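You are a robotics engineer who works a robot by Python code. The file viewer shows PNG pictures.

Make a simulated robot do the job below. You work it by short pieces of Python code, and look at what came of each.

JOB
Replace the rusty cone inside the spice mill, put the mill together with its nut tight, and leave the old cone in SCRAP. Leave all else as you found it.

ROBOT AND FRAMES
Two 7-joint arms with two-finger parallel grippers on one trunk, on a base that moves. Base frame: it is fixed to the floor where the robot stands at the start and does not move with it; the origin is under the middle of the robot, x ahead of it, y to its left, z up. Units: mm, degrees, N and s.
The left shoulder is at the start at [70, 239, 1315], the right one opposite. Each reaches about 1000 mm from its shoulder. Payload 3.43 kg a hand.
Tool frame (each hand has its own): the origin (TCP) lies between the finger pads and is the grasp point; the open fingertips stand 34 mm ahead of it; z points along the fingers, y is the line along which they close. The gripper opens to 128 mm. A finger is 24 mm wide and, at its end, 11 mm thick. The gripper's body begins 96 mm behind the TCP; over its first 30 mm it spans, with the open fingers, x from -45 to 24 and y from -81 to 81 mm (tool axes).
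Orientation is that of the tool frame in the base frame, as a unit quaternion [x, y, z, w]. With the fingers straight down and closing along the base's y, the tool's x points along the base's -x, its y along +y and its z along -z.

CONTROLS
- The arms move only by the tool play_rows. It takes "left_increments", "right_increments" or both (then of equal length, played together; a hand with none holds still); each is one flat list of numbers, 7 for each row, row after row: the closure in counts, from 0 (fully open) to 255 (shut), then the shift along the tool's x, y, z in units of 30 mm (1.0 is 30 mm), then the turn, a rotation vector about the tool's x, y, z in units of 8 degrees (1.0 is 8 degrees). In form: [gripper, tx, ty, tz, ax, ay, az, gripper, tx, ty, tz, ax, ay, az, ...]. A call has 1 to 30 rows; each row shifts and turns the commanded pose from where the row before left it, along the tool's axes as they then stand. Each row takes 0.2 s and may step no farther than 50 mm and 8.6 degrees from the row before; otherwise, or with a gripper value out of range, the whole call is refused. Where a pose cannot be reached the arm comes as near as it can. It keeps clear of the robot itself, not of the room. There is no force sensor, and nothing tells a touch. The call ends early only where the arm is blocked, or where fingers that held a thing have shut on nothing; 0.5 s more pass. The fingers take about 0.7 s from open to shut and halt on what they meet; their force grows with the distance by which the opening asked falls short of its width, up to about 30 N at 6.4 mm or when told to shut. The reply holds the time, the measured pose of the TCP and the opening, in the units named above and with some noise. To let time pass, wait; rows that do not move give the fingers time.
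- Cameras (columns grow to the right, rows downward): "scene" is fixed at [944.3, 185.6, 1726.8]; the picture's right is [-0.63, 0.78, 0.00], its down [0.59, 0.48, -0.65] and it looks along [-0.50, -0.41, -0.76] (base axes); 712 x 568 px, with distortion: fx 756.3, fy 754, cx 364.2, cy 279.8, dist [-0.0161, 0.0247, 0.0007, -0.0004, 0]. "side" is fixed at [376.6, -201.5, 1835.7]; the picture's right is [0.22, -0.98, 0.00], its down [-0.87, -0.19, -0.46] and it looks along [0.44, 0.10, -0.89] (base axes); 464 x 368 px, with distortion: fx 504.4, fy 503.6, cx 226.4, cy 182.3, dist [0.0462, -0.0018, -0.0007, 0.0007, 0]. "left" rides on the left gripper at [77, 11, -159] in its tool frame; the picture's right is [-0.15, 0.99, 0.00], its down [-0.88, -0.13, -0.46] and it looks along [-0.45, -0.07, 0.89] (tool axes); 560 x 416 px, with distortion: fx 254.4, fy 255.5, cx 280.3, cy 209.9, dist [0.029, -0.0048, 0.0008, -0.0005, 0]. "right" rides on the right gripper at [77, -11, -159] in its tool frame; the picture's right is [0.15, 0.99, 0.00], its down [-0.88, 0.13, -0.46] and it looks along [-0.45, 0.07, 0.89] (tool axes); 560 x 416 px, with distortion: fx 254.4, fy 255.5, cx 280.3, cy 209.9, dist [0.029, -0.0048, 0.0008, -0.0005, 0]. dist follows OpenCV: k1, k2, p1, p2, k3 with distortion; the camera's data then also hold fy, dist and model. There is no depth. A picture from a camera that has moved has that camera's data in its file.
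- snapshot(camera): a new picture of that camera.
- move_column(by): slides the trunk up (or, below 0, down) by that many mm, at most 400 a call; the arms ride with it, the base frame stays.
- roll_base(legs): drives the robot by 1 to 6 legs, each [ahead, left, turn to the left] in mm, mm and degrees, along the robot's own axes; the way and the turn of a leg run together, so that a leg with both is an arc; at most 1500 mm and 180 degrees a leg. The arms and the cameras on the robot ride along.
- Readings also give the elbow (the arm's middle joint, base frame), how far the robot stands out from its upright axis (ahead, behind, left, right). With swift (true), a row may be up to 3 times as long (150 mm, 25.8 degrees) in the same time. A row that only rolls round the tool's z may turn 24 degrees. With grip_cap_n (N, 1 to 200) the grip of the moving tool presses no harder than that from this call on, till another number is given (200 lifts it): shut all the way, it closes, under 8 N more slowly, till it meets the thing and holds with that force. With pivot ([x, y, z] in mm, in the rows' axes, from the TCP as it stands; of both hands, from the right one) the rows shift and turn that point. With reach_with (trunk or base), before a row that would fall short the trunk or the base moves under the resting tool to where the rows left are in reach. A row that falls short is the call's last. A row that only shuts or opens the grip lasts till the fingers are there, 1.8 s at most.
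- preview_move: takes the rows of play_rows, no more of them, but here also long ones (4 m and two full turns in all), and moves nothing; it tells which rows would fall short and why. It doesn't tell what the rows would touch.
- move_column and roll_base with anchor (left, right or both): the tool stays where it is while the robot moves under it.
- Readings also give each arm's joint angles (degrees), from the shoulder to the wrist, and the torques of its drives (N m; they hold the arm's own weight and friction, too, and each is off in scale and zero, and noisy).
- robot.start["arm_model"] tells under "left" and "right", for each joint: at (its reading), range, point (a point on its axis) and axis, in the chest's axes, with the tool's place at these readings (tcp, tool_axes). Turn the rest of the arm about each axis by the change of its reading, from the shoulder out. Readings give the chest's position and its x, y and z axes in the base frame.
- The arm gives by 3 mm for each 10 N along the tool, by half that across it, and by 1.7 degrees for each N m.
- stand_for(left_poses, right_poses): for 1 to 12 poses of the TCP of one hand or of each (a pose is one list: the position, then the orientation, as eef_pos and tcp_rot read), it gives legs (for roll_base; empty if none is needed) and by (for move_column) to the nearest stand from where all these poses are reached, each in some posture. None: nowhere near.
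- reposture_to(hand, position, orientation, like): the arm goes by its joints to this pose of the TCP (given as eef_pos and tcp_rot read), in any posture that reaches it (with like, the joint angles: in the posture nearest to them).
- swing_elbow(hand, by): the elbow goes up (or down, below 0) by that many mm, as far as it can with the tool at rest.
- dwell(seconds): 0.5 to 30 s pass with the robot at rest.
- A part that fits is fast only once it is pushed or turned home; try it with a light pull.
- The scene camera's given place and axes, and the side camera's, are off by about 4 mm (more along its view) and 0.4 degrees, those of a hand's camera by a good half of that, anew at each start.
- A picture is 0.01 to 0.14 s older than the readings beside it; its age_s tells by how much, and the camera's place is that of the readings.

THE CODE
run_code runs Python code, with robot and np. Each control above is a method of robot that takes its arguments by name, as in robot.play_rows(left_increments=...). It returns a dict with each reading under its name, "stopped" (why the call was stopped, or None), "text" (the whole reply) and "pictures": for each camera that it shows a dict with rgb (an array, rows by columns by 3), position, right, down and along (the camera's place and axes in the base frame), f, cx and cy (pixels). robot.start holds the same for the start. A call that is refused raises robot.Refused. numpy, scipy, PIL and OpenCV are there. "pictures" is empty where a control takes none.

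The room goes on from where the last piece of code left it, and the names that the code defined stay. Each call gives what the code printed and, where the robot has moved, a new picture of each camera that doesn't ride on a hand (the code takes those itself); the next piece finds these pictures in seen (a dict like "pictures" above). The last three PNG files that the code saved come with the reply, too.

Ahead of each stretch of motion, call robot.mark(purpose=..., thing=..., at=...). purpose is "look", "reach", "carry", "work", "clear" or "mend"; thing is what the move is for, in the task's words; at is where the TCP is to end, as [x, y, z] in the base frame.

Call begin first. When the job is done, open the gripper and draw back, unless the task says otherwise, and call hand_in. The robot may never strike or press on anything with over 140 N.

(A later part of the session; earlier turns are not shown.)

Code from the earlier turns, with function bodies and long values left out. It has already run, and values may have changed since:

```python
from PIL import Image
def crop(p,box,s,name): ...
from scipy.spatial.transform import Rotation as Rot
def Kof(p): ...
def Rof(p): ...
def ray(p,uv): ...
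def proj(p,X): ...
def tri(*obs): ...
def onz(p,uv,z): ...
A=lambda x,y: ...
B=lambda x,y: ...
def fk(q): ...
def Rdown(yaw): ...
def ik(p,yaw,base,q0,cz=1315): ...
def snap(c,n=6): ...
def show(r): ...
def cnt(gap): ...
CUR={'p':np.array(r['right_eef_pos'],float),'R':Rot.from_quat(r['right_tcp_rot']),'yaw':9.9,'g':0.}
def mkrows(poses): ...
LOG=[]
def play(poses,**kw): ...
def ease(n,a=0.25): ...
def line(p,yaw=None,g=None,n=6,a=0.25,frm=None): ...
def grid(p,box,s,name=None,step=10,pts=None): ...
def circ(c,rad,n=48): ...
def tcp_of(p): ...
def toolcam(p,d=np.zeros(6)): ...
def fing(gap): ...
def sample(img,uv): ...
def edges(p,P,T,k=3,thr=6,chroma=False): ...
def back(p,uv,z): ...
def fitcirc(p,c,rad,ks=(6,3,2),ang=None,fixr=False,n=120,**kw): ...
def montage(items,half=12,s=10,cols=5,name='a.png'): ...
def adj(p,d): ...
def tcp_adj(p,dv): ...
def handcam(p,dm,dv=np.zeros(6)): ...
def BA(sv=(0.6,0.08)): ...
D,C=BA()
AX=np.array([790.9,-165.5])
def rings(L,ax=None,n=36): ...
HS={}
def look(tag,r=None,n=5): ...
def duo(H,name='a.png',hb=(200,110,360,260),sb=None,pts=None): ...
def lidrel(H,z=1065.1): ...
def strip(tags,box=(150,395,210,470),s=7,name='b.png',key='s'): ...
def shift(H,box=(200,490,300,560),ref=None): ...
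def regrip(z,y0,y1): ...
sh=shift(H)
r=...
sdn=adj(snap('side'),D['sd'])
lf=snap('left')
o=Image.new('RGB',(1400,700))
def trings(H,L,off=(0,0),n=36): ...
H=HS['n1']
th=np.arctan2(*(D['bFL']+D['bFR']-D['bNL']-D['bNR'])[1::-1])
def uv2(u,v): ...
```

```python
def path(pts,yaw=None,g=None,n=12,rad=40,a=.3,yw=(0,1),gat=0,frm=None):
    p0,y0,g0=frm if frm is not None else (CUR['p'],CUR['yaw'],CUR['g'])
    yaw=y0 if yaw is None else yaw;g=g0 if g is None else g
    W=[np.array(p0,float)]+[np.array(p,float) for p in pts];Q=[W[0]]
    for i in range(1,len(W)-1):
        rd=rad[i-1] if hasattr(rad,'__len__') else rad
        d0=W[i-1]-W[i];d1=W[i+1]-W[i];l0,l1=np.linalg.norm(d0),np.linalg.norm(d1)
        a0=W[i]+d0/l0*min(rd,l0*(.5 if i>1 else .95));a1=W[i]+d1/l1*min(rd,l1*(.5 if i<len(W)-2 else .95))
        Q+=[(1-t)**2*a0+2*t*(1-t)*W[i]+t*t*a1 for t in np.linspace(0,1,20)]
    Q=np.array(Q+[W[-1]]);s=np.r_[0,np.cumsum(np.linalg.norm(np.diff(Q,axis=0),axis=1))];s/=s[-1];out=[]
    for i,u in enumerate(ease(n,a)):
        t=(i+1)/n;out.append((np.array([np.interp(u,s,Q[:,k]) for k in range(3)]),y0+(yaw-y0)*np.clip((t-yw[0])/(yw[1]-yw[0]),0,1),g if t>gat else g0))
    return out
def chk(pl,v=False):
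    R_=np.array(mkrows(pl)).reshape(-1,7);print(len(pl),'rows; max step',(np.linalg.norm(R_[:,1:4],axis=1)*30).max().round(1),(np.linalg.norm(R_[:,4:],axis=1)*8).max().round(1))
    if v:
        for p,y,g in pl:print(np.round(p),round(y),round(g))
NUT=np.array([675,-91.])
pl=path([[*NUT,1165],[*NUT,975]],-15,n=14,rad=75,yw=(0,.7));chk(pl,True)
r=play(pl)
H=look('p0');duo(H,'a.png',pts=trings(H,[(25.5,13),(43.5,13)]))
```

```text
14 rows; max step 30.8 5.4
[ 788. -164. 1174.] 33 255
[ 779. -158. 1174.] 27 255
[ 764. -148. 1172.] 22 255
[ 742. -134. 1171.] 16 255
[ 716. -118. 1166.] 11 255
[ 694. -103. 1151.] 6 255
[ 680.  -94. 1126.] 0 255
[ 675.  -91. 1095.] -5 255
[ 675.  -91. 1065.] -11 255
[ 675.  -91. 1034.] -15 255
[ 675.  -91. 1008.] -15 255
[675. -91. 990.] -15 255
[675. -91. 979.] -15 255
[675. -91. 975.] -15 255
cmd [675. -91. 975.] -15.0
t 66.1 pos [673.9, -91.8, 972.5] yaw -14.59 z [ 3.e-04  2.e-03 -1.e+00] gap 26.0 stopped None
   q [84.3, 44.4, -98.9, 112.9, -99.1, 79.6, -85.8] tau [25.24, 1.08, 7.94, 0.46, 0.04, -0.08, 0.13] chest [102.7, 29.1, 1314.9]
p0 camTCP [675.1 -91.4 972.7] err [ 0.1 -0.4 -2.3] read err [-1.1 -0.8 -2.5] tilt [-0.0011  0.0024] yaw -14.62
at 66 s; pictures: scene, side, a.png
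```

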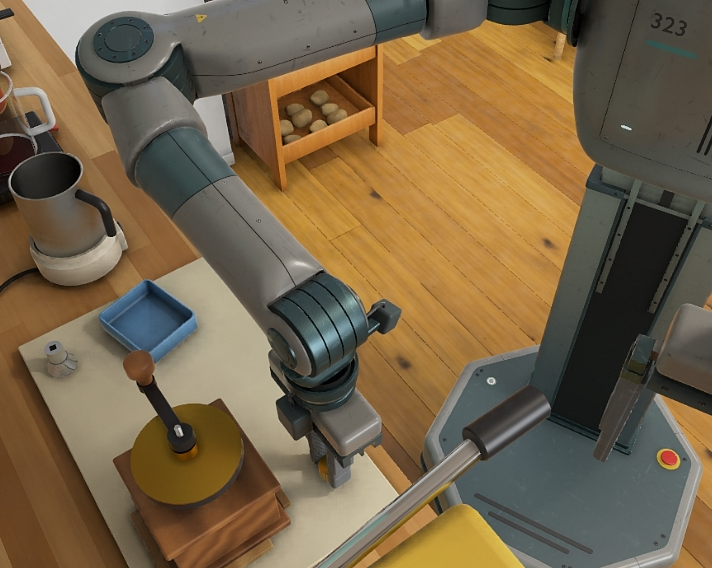

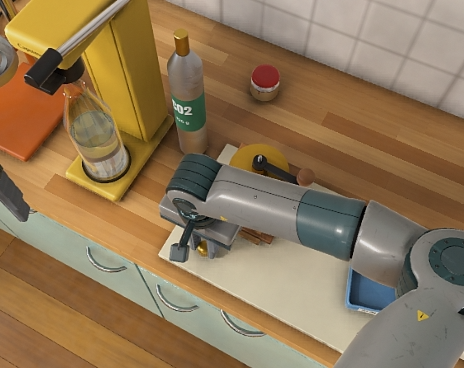

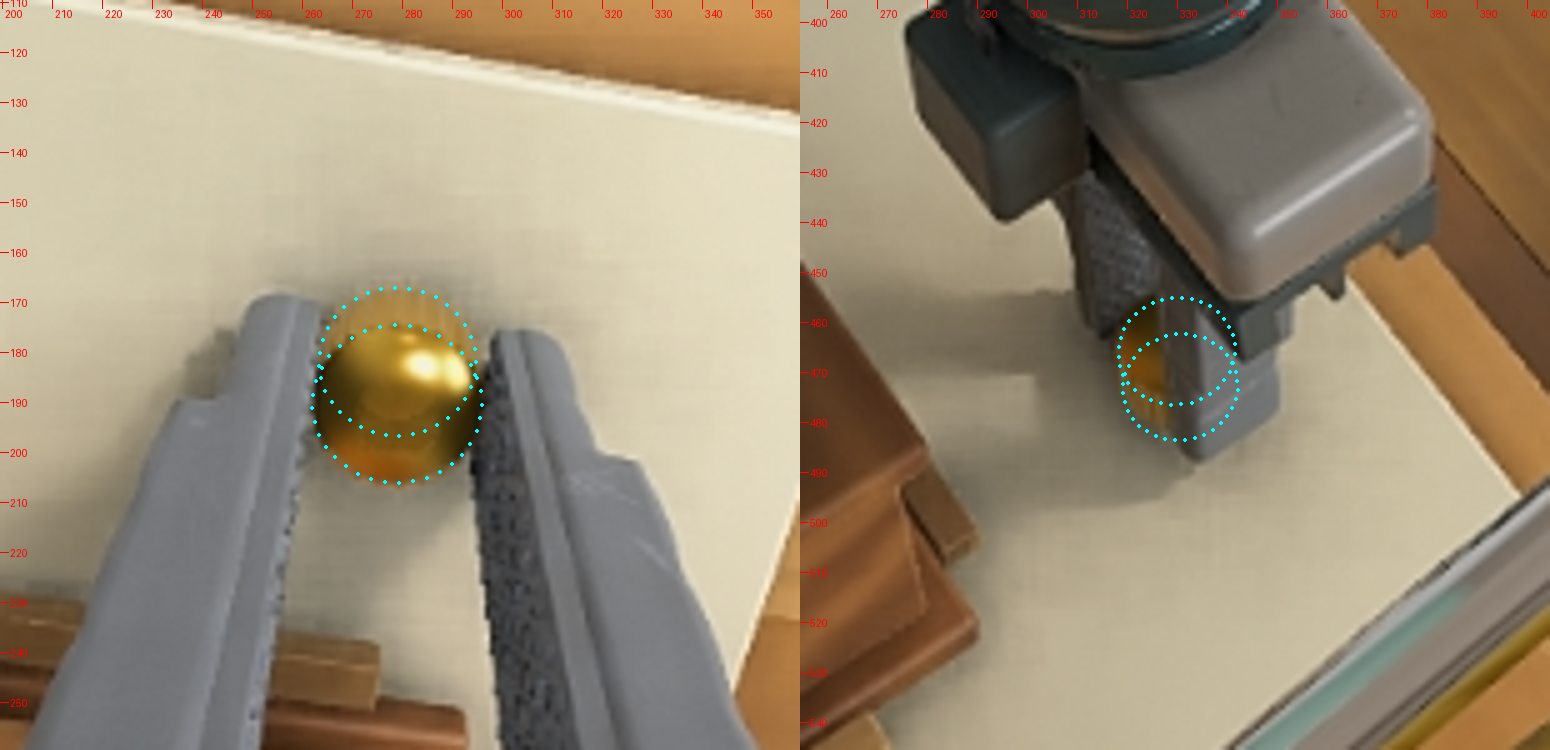

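```python
def rebase(d=(0,0,0),dy=0):
    CUR['p']=CUR['p']+np.array(d,float);CUR['yaw']+=dy;CUR['R']=Rdown(CUR['yaw'])
rebase((0,0,-2.4),0.4)
pl=line([*NUT,968.8],n=2);r=play(pl)
robot.mark(purpose='clear',thing='nut of the spice mill',at=[*NUT,969])
r=play([(CUR['p'],CUR['yaw'],cnt(40))])
H=look('p1');duo(H,'a.png',pts=rings([(926.3,13),(944.3,13)],NUT))
def crankpts(az,z0,z1,w=7.,ax=None,slope=0):
    ax=AX if ax is None else ax
    e=np.array([np.cos(np.radians(az)),np.sin(np.radians(az))]);n=np.array([-e[1],e[0]])
    return np.array([[*(ax+e*s+n*sg*w),z+slope*s] for s in range(12,72,4) for sg in(-1,1) for z in(z0,z1)])
M=np.vstack([crankpts(-103.5,1090,1097),rings([(1098,13),(1112,3.5)],n=20)])
grid(H['s'],(115,340,215,470),9,'b.png',pts=proj(H['s'],M))
o=Image.new('RGB',(1400,800));o.paste(grid(HS['n16']['h'],(205,60,310,180),6.6,pts=proj(HS['n16']['h'],M+[2.4,.3,0])),(0,0));o.paste(grid(HS['n2']['h'],(260,80,365,200),6.6,pts=proj(HS['n2']['h'],crankpts(-105.3,1090,1097)+[1.4,.8,0])),(700,0));o.save('c.png')
```

```text
cmd [675.  -91.  968.8] -14.6
t 67.0 pos [674.1, -90.5, 968.9] yaw -14.59 z [ 3.e-04  2.e-03 -1.e+00] gap 26.0 stopped None
   q [83.9, 44.3, -99.0, 112.6, -99.5, 79.3, -85.8] tau [25.35, 0.94, 7.76, 0.23, 0.01, -0.04, 0.15] chest [102.7, 29.2, 1314.9]
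cmd [675.  -91.  968.8] -14.6
t 67.5 pos [674.8, -91.9, 968.3] yaw -14.59 z [ 3.e-04  2.e-03 -1.e+00] gap 40.1 stopped None
   q [83.8, 44.4, -99.0, 112.5, -99.4, 79.3, -86.0] tau [25.03, 1.21, 7.85, -0.11, 0.12, 0.05, 0.13] chest [102.6, 29.1, 1314.9]
p1 camTCP [674.  -92.5 968.8] err [-1.  -1.5 -0. ] read err [-0.2 -0.9 -0.5] tilt [-0.0014  0.002 ] yaw -14.59
at 68 s; pictures: scene, side, a.png, b.png, c.png
```

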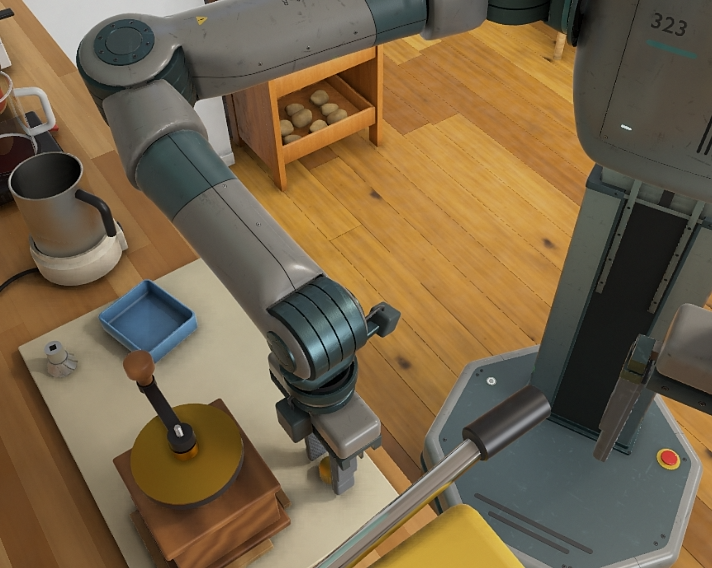

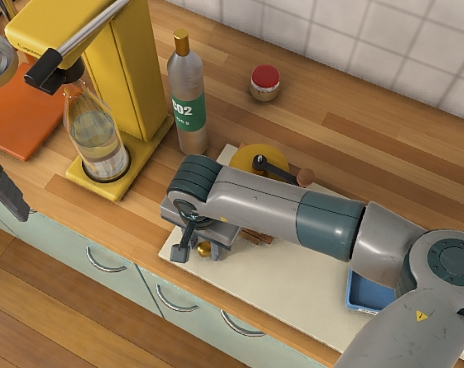

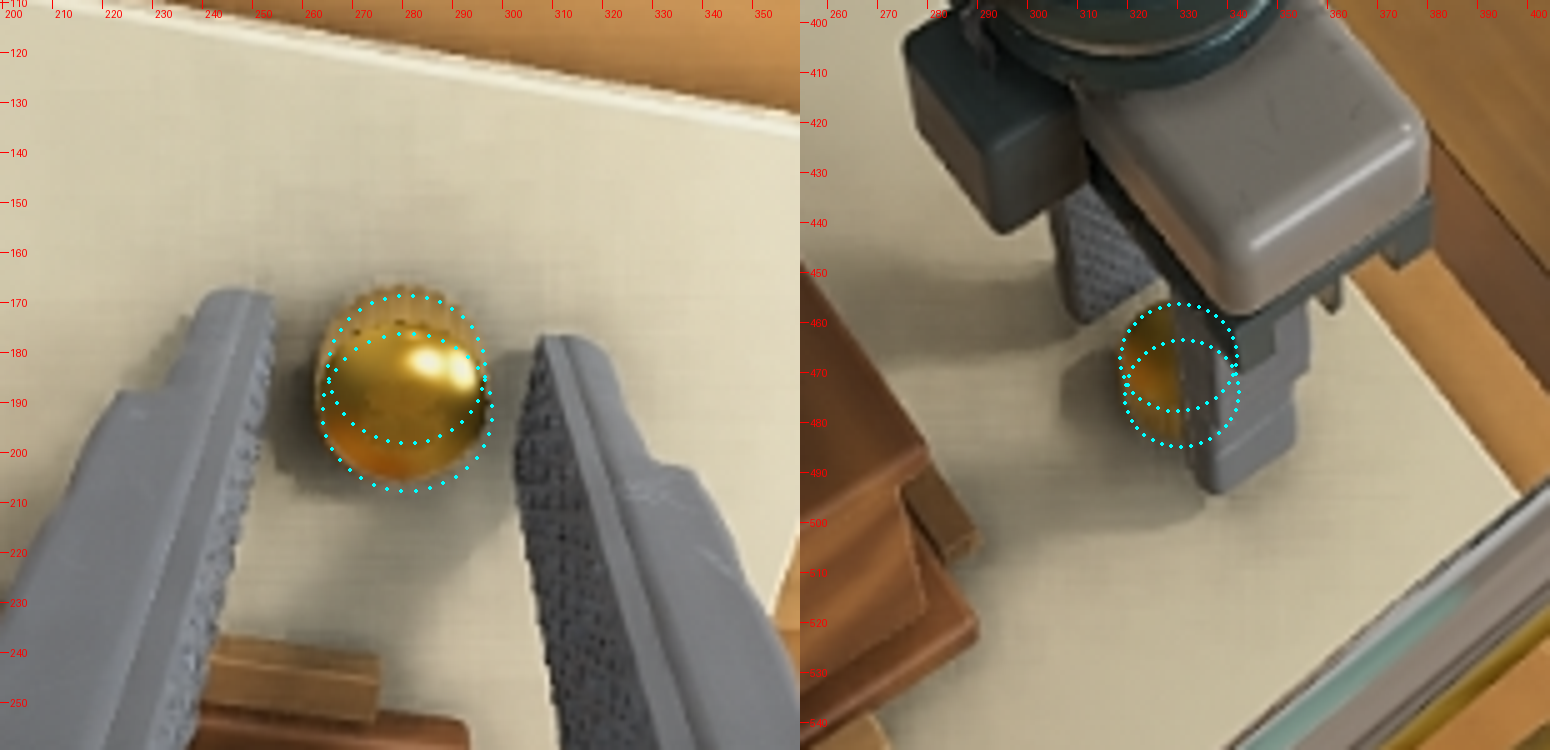

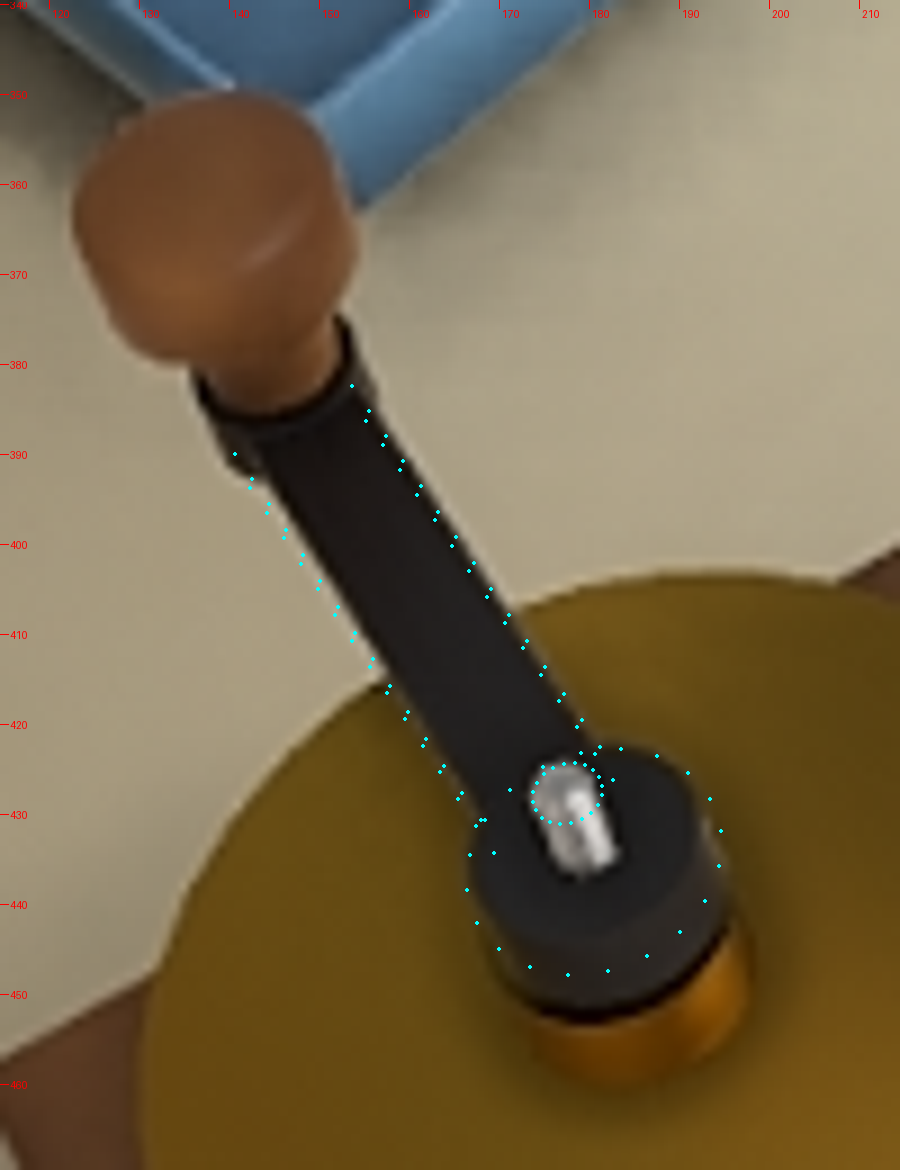

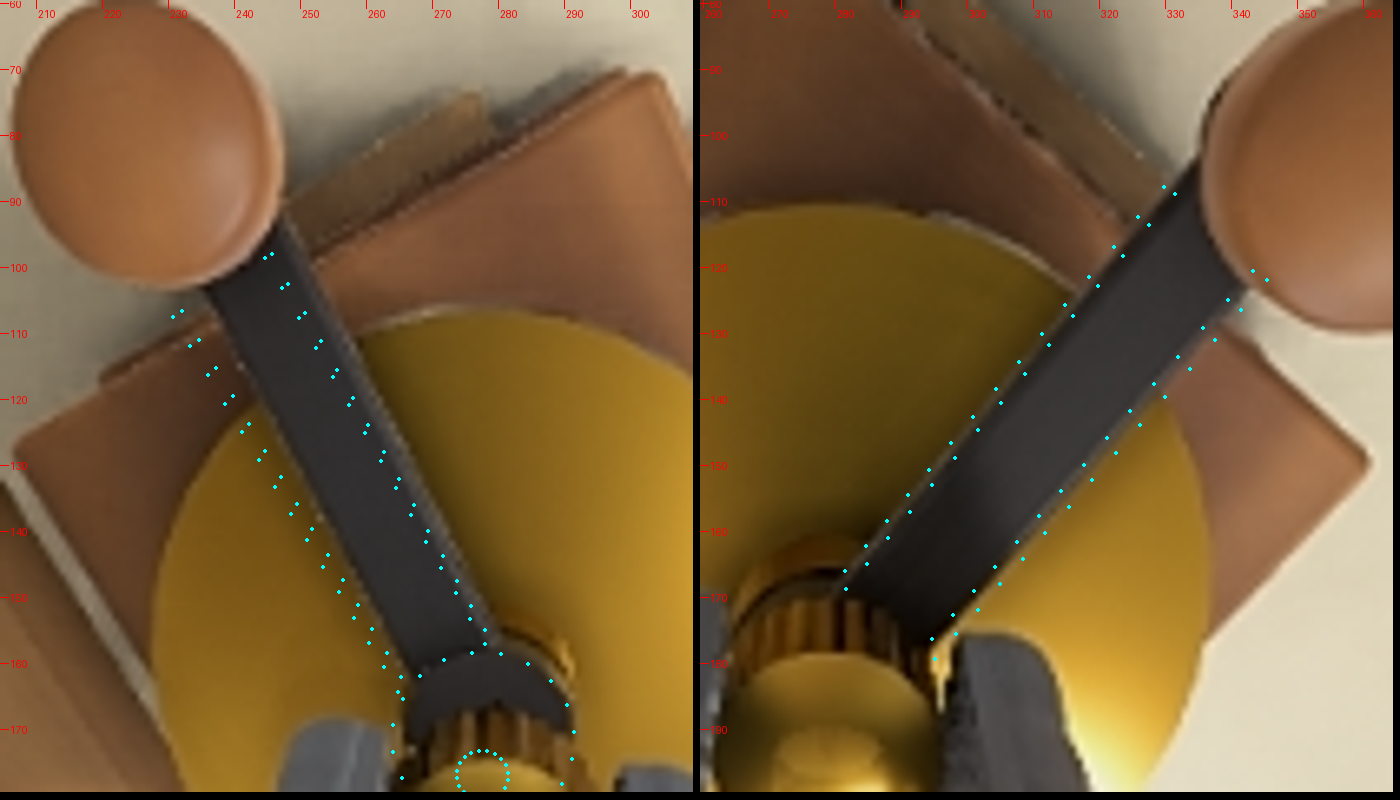

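```python
def reloc(H,ax=None,z=1065.1,rad=53.8):
    # shift the hand camera so that the lid it sees lies on the known axis
    ax=AX if ax is None else ax
    h=dict(H['h']);c,r_,E,e=fitcirc(h,[*ax,z],rad,ks=(4,2),chroma=True)
    h['position']=np.array([*ax,z])+(h['position']-c)*rad/r_;return h
def crankmodel(L=78,hz=12,a0=0,a1=10,bz=12,k0=33,k1=45,kr=14.5,w=6):
    P=[circ([0,0,0],13,24),circ([0,0,hz],13,24),circ([L,0,0],9,20),circ([L,0,bz],9,20),circ([L,0,k0],kr,28),circ([L,0,k1],kr,28)]
    P.append(np.array([[s,sg*w,z] for s in range(14,70,5) for sg in(-1,1) for z in(a0,a1)]));return np.vstack(P)
def place(P,o,az,droop=0,roll=0): return Rot.from_euler('ZYX',[az,droop,roll],degrees=True).apply(P)+o
def multi(cams,P,name,W=480,cols=3,m=8):
    o=Image.new('RGB',(W*cols,W*(-(-len(cams)//cols))))
    for i,c in enumerate(cams):
        uv=proj(c,P);ce=(uv.min(0)+uv.max(0))/2;h=int((uv.max(0)-uv.min(0)).max()/2+m);u,v=ce.round().astype(int)
        o.paste(grid(c,(u-h,v-h,u+h,v+h),W/(2*h),pts=uv),(i%cols*W,i//cols*W))
    o.save(name)
multi([C['sc'],C['sd'],C['r2'],C['r3'],reloc(HS['n3']),reloc(HS['n4'])],place(crankmodel(),[*AX,1086.5],-105.3),'a.png')
multi([HS['p1']['s'],sdn,reloc(HS['n16'])],place(crankmodel(),[*AX,1087.5],-104.5,4),'b.png',W=600)
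```

```text
at 68 s; pictures: a.png, b.png
```

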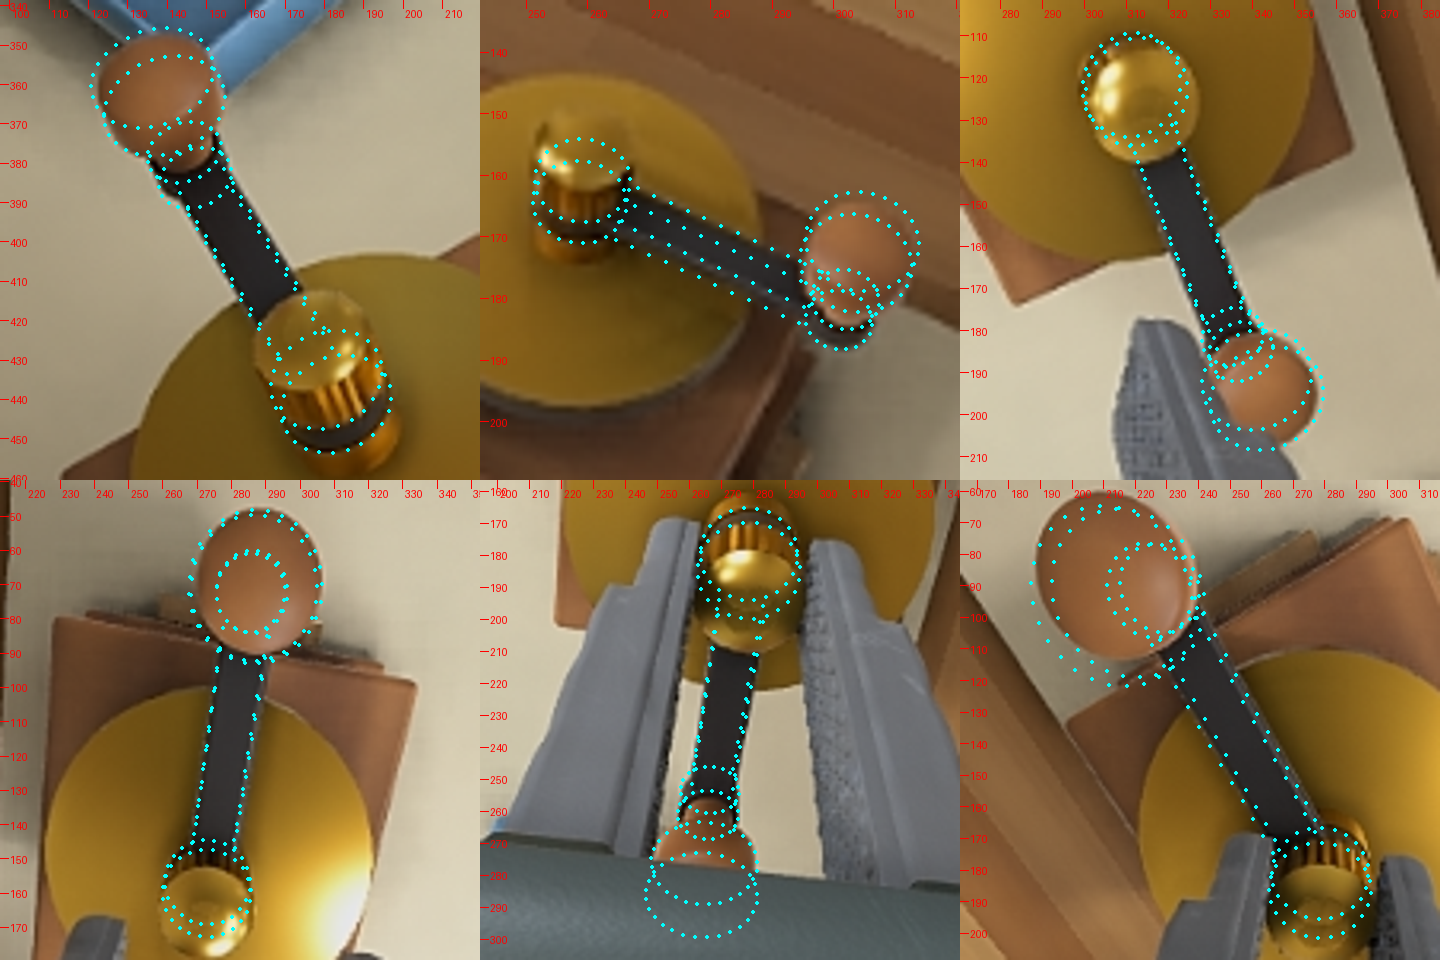

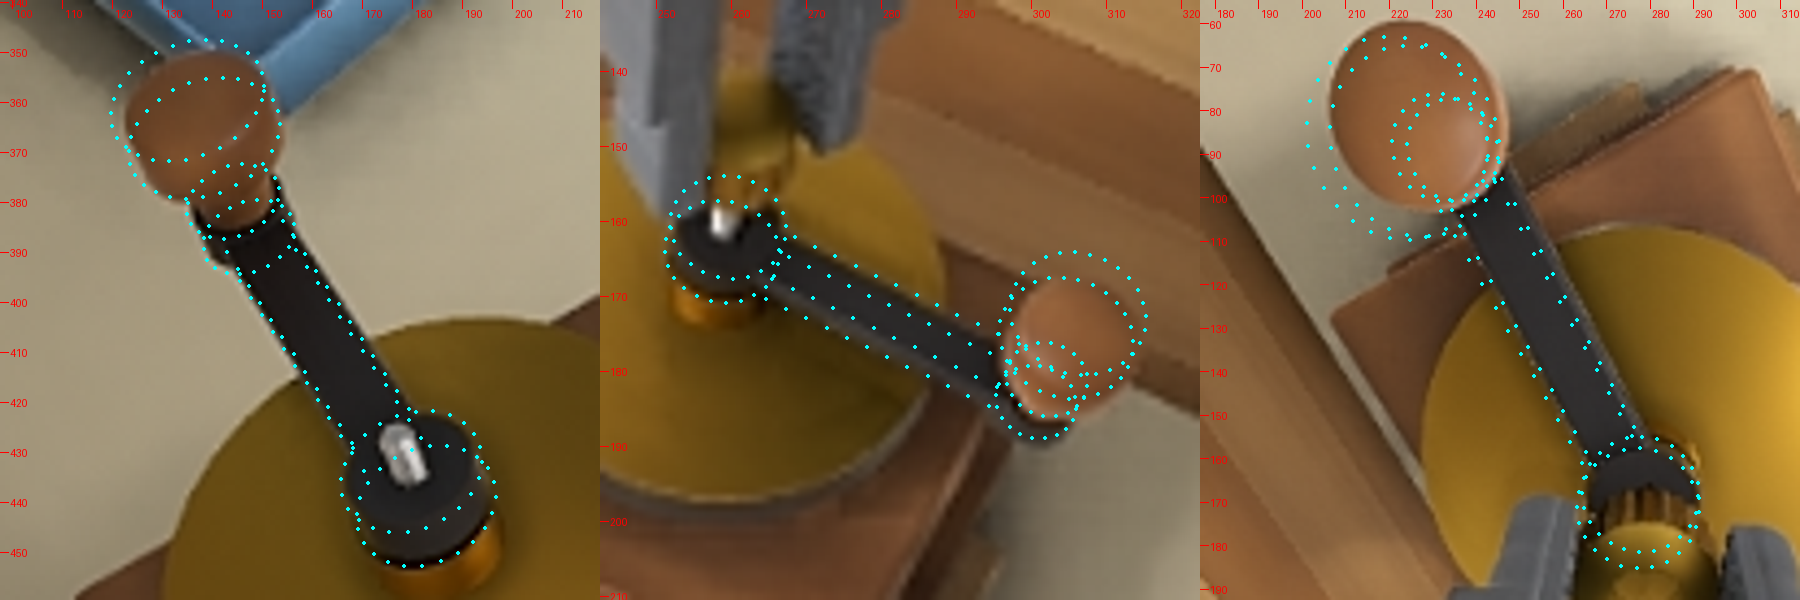

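```python
def Rof_pose(yaw,tl=(0,0)): return Rdown(yaw)*Rot.from_rotvec(np.radians([tl[0],tl[1],0]))
CUR['tl']=np.zeros(2)
def mkrows(poses):
    p,Rr=CUR['p'],CUR['R'];rows=[];tl=CUR['tl']
    for q in poses:
        p2,y2,g=q[:3];tl=q[3] if len(q)>3 else tl
        R2=Rof_pose(y2,tl);p2=np.array(p2,float)
        rows+=[float(g)]+list(Rr.inv().apply(p2-p)/30)+list(np.degrees((Rr.inv()*R2).as_rotvec())/8);p,Rr=p2,R2
    return [float(x) for x in rows]
def play(poses,**kw):
    r=robot.play_rows(right_increments=mkrows(poses),**kw)
    tl=CUR['tl']
    for q in poses: tl=np.array(q[3],float) if len(q)>3 else tl
    p,y,g=poses[-1][:3];CUR.update(p=np.array(p,float),R=Rof_pose(y,tl),yaw=y,g=g,tl=tl)
    LOG.append((dict(CUR),r));print('cmd',np.round(p,1),round(y,1),tl);show(r);return r
def tilt(pl,tl,frm=None):
    t0=CUR['tl'] if frm is None else np.array(frm,float)
    return [(*q[:3],t0+(np.array(tl)-t0)*(i+1)/len(pl)) for i,q in enumerate(pl)]
def rebase(d=(0,0,0),dy=0):
    CUR['p']=CUR['p']+np.array(d,float);CUR['yaw']+=dy;CUR['R']=Rof_pose(CUR['yaw'],CUR['tl'])
O=np.array([*AX,1087.5]);HUBT=np.array([38,0,35.])
G=O-Rof_pose(-105.3,(0,4.5)).apply(HUBT);print(G)
robot.mark(purpose='reach',thing='crank of the spice mill',at=[float(x) for x in G])
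pl=tilt(path([[*NUT,1172],[G[0],G[1],1172],G+[0,0,20]],-105.3,cnt(32),n=16,rad=[90,25],yw=(.15,.95),gat=.3),(0,4.5));chk(pl,True)
r=play(pl)
H=look('k0')
def crankmodel(L=78,hz=12.5,a0=2.5,a1=10.5,bz=12.5,k0=33,k1=43,kr=13.6,w=6):
    P=[circ([0,0,0],12,24),circ([0,0,hz],12,24),circ([L,0,0],9,20),circ([L,0,bz],9,20),circ([L,0,k0],kr,28),circ([L,0,k1],kr,28)]
    P.append(np.array([[s,sg*w,z] for s in range(14,70,5) for sg in(-1,1) for z in(a0,a1)]));return np.vstack(P)
lidrel(H)
multi([H['s'],adj(snap('side'),D['sd']),reloc(H)],place(crankmodel(),O,-105.3,5),'a.png',W=600)
```

```text
[ 780.17912111 -204.68893297 1119.41066104]
16 rows; max step 31.2 7.1
Traceback (most recent call last):
  File "code30", line 25, in <module>
    pl=tilt(path([[*NUT,1172],[G[0],G[1],1172],G+[0,0,20]],-105.3,cnt(32),n=16,rad=[90,25],yw=(.15,.95),gat=.3),(0,4.5));chk(pl,True)
                                                                                                                         ~~~^^^^^^^^^
  File "code27", line 18, in chk
    for p,y,g in pl:print(np.round(p),round(y),round(g))
        ^^^^^
ValueError: too many values to unpack (expected 3)
at 68 s; pictures: none, as the robot has not moved
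```

```python
def chk(pl,v=False):
    R_=np.array(mkrows(pl)).reshape(-1,7);print(len(pl),'rows; max step',(np.linalg.norm(R_[:,1:4],axis=1)*30).max().round(1),(np.linalg.norm(R_[:,4:],axis=1)*8).max().round(1))
    if v:
        for q in pl:print(np.round(q[0]),round(q[1]),round(q[2]))
r=play(pl)
H=look('k0')
def crankmodel(L=78,hz=12.5,a0=2.5,a1=10.5,bz=12.5,k0=33,k1=43,kr=13.6,w=6):
    P=[circ([0,0,0],12,24),circ([0,0,hz],12,24),circ([L,0,0],9,20),circ([L,0,bz],9,20),circ([L,0,k0],kr,28),circ([L,0,k1],kr,28)]
    P.append(np.array([[s,sg*w,z] for s in range(14,70,5) for sg in(-1,1) for z in(a0,a1)]));return np.vstack(P)
lidrel(H)
multi([H['s'],adj(snap('side'),D['sd']),reloc(H)],place(crankmodel(),O,-105.3,5),'a.png',W=600)
duo(H,'b.png',hb=(220,85,340,245))
```

```text
cmd [ 780.2 -204.7 1139.4] -105.3 [0.  4.5]
t 71.2 pos [780.2, -204.9, 1139.3] yaw -105.3 z [ 0.0221  0.0797 -0.9966] gap 32.1 stopped None
   q [97.9, 53.8, -91.9, 95.7, -83.3, 89.5, -22.7] tau [25.01, -1.44, 8.67, -1.61, 0.05, -0.16, 0.14] chest [102.7, 28.6, 1315.5]
k0 camTCP [ 781.  -206.8 1139.9] err [ 0.8 -2.1  0.5] read err [ 0.  -0.2 -0.1] tilt [0.023  0.0794] yaw -105.26
  lid [ 792.93 -165.94 1065.1 ] 53.56 69 0.27 rel [ 11.96  40.87 -74.8 ]
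at 71 s; pictures: scene, side, a.png, b.png
```

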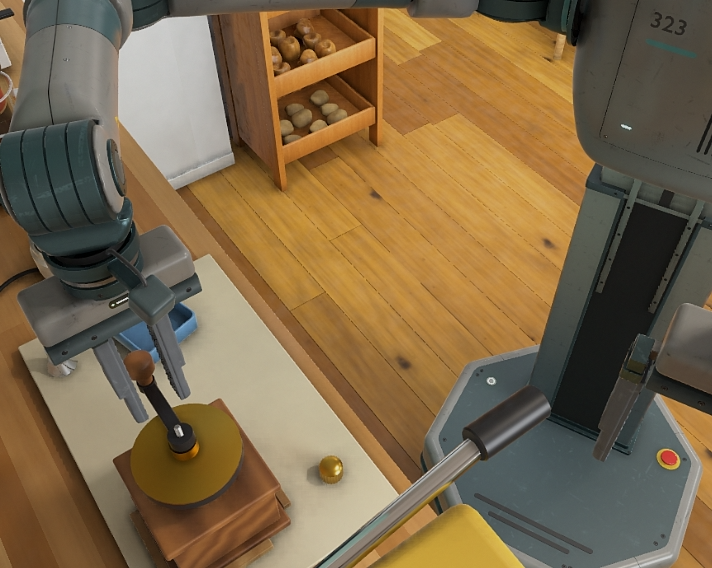

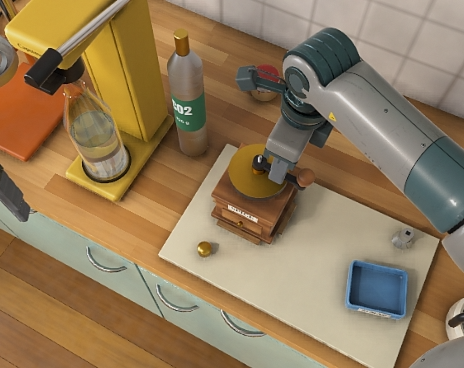

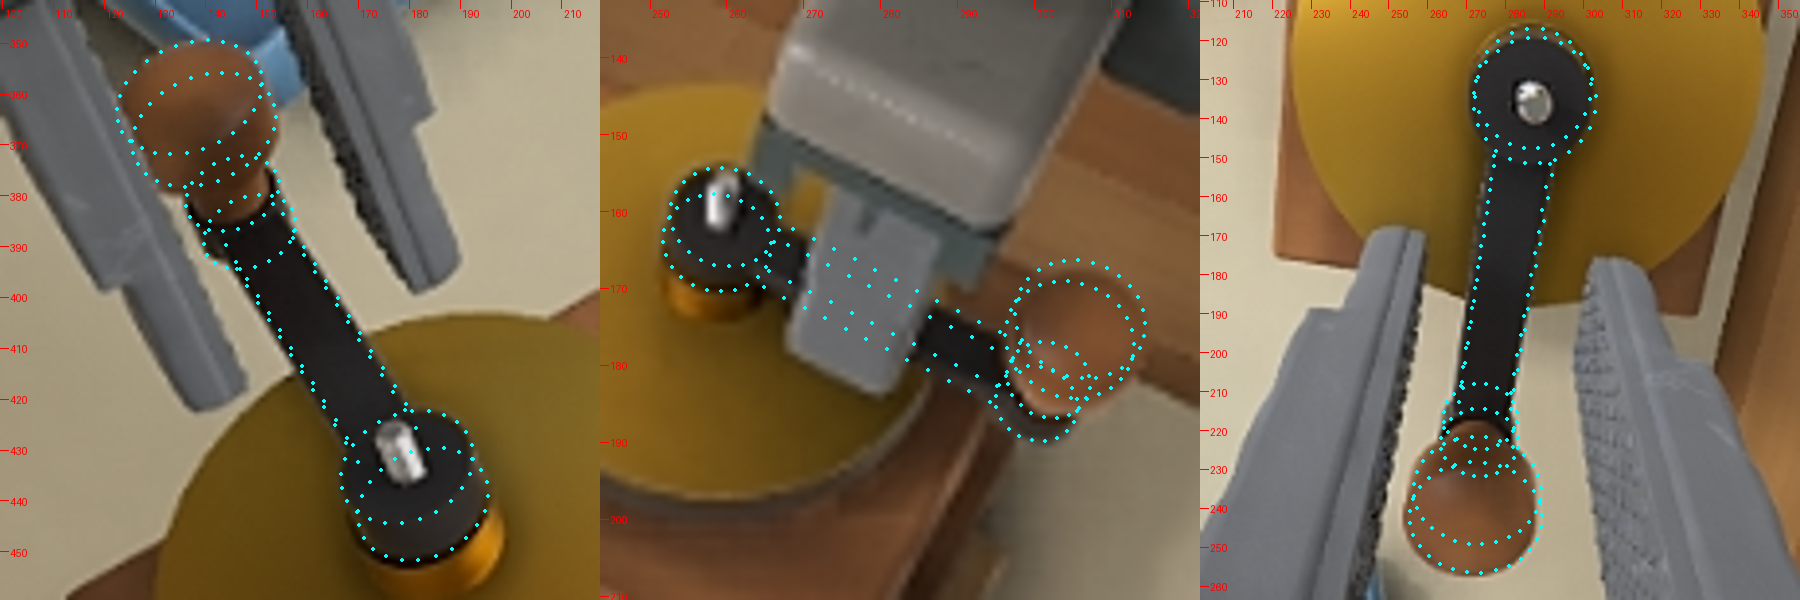

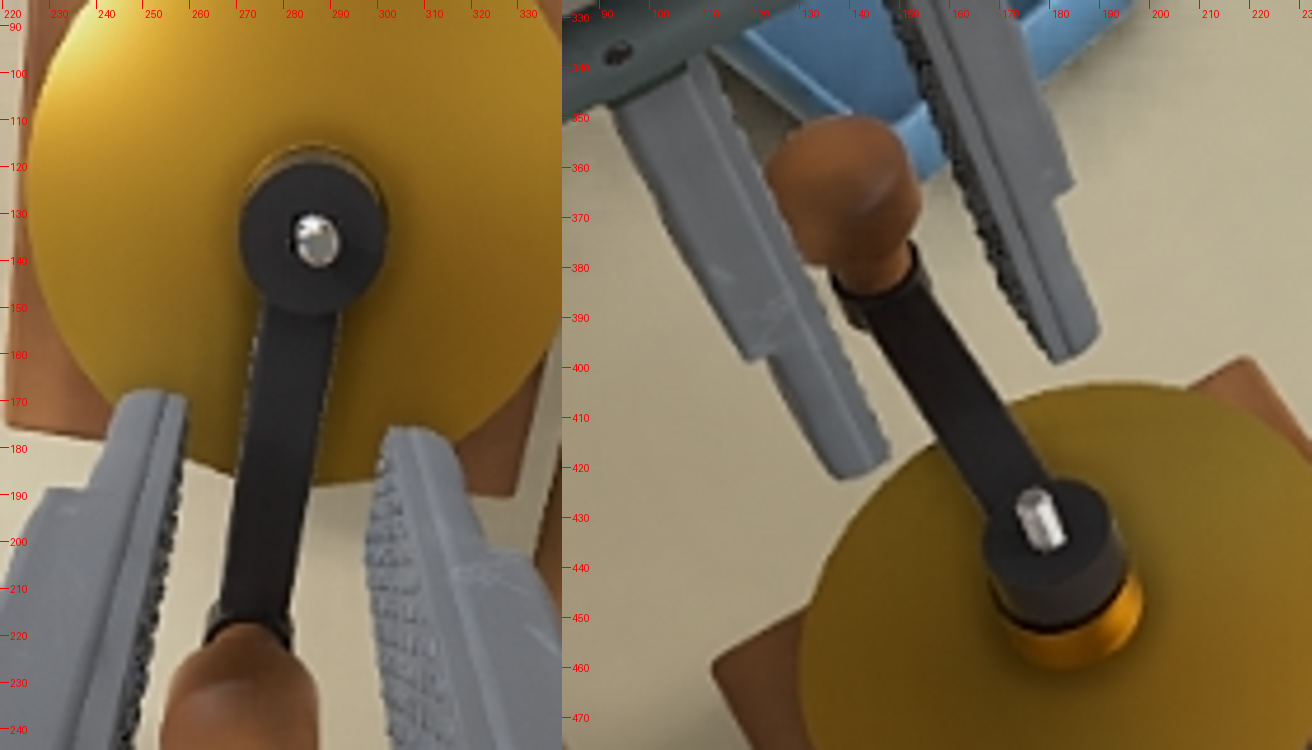

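```python
rebase((-0.8,-1.0,0))
O=np.array([AX[0]-0.5,AX[1],1087.3]);G=O-Rof_pose(-105.5,(0,4.7)).apply(HUBT)
pl=tilt(line(G,-105.5,n=4,a=.4),(0,4.7));pl+=[(G,-105.5,CUR['g']),(G,-105.5,255)]
r=play(pl)
H=look('k1');lidrel(H)
multi([H['s'],adj(snap('side'),D['sd']),reloc(H)],place(crankmodel(),O,-105.5,5),'a.png',W=600)
duo(H,'b.png',hb=(220,85,340,275))
```

```text
cmd [ 779.5 -204.8 1119.1] -105.5 [0.  4.7]
t 72.8 pos [780.6, -205.1, 1118.7] yaw -105.3 z [ 0.0221  0.0797 -0.9966] gap 13.3 stopped None
   q [96.0, 54.0, -92.2, 96.2, -84.6, 87.7, -22.5] tau [24.81, -1.64, 8.24, -1.23, 0.4, -0.05, 0.17] chest [102.9, 28.6, 1315.5]
k1 camTCP [ 780.7 -206.2 1120.4] err [ 1.2 -1.4  1.3] read err [ 1.1 -0.3 -0.4] tilt [0.0221 0.0808] yaw -105.32
  lid [ 792.81 -166.83 1065.1 ] 54.4 71 0.27 rel [ 12.06  39.34 -55.31]
at 73 s; pictures: scene, side, a.png, b.png
```

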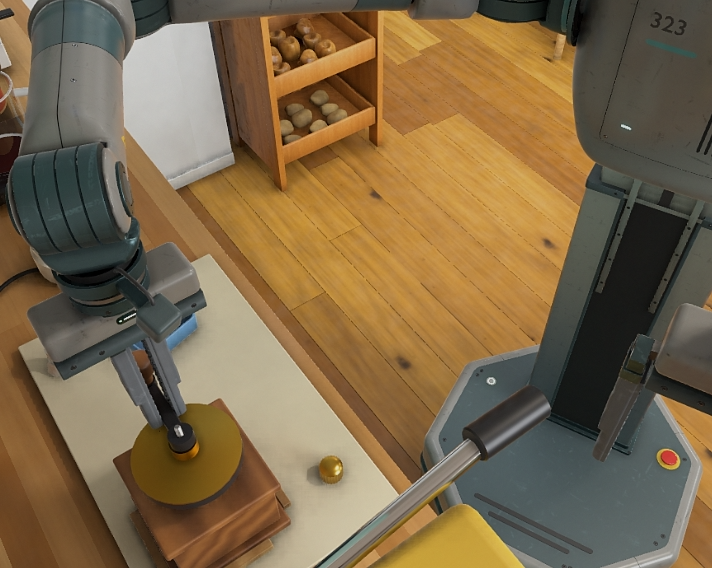

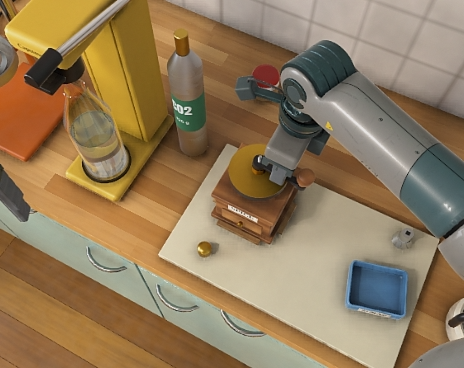

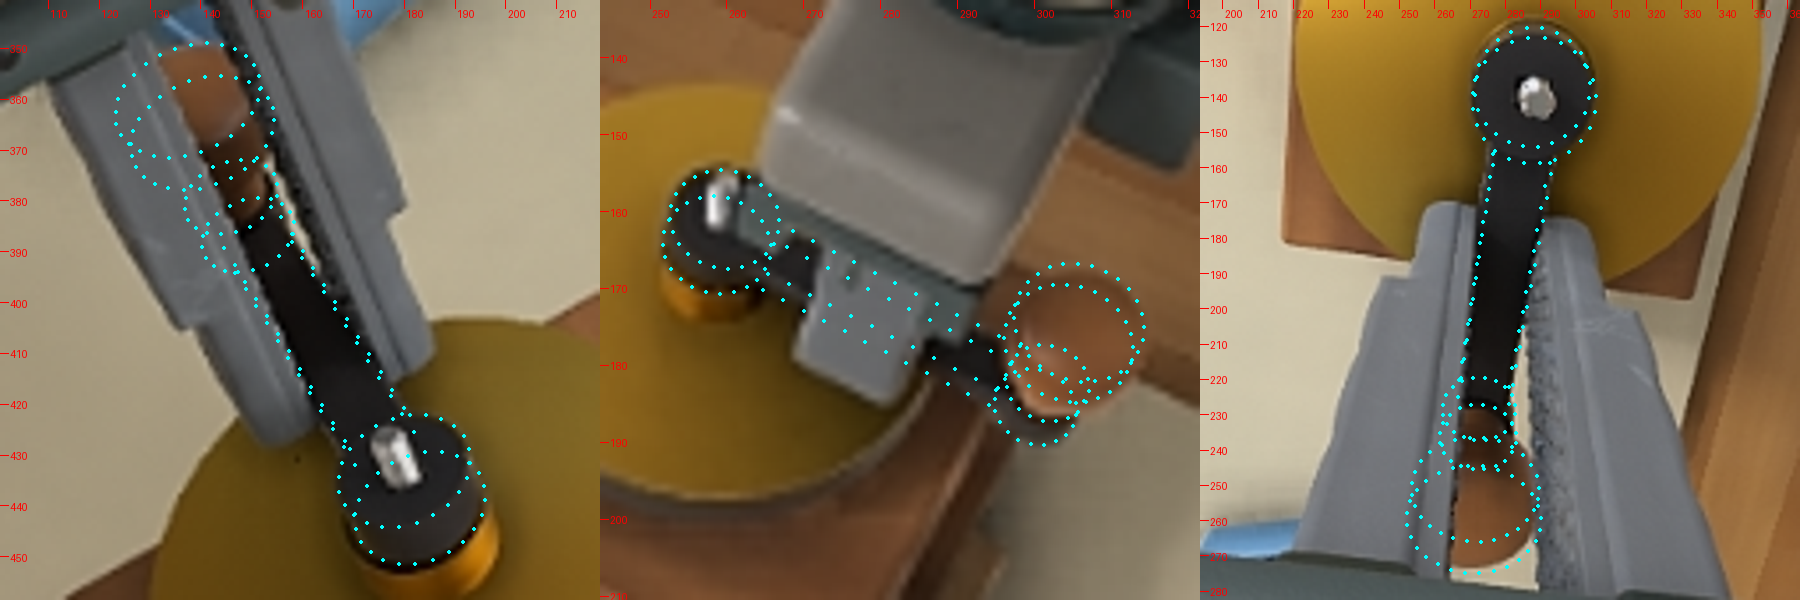

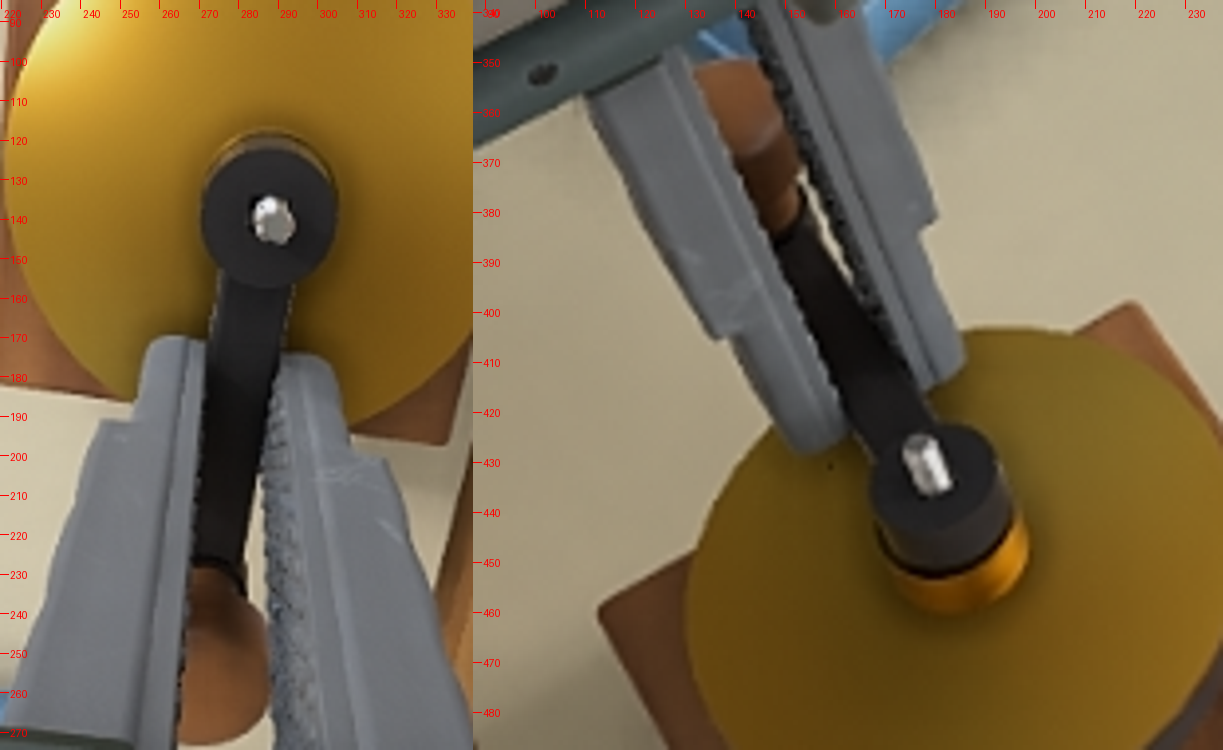

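```python
CRK=uv2(825,-110)
robot.mark(purpose='carry',thing='crank of the spice mill',at=[float(CRK[0]),float(CRK[1]),961])
hc=np.array([38,0,29.]);Hc=CUR['p']+CUR['R'].apply(hc)
pl=[]
for dz,t in [(0.3,3.),(1,1.),(3,0),(8,0),(16,0),(26,0),(35,0),(40,0)]:
    pl.append((Hc+[0,0,dz]-Rof_pose(-105.5,(0,t)).apply(hc),-105.5,255,(0,t)))
r=play(pl)
H=look('k2');lidrel(H);print(shift(H))
duo(H,'b.png',hb=(220,85,340,275))
strip(['k1','k2'],(260,110,315,165),12,'a.png','h')
```

```text
cmd [ 780.1 -202.6 1162.3] -105.5 [0. 0.]
t 74.8 pos [780.1, -202.8, 1163.1] yaw -105.28 z [ 7.2e-03  5.0e-04 -1.0e+00] gap 13.2 stopped None
   q [101.3, 50.9, -93.6, 94.3, -83.0, 94.3, -21.3] tau [26.78, -3.34, 8.7, -1.76, 0.18, 0.1, 0.2] chest [102.3, 29.5, 1315.8]
k2 camTCP [ 781.2 -203.2 1162.5] err [ 1.1 -0.6  0.3] read err [-0.  -0.2  0.8] tilt [0.0042 0.0015] yaw -105.38
  lid [ 792.89 -166.38 1065.1 ] 54.23 69 0.21 rel [ 11.64  36.84 -97.44]
(array([-0.35, -0.33], dtype=float32), 0.9)
at 75 s; pictures: scene, side, b.png, a.png
```

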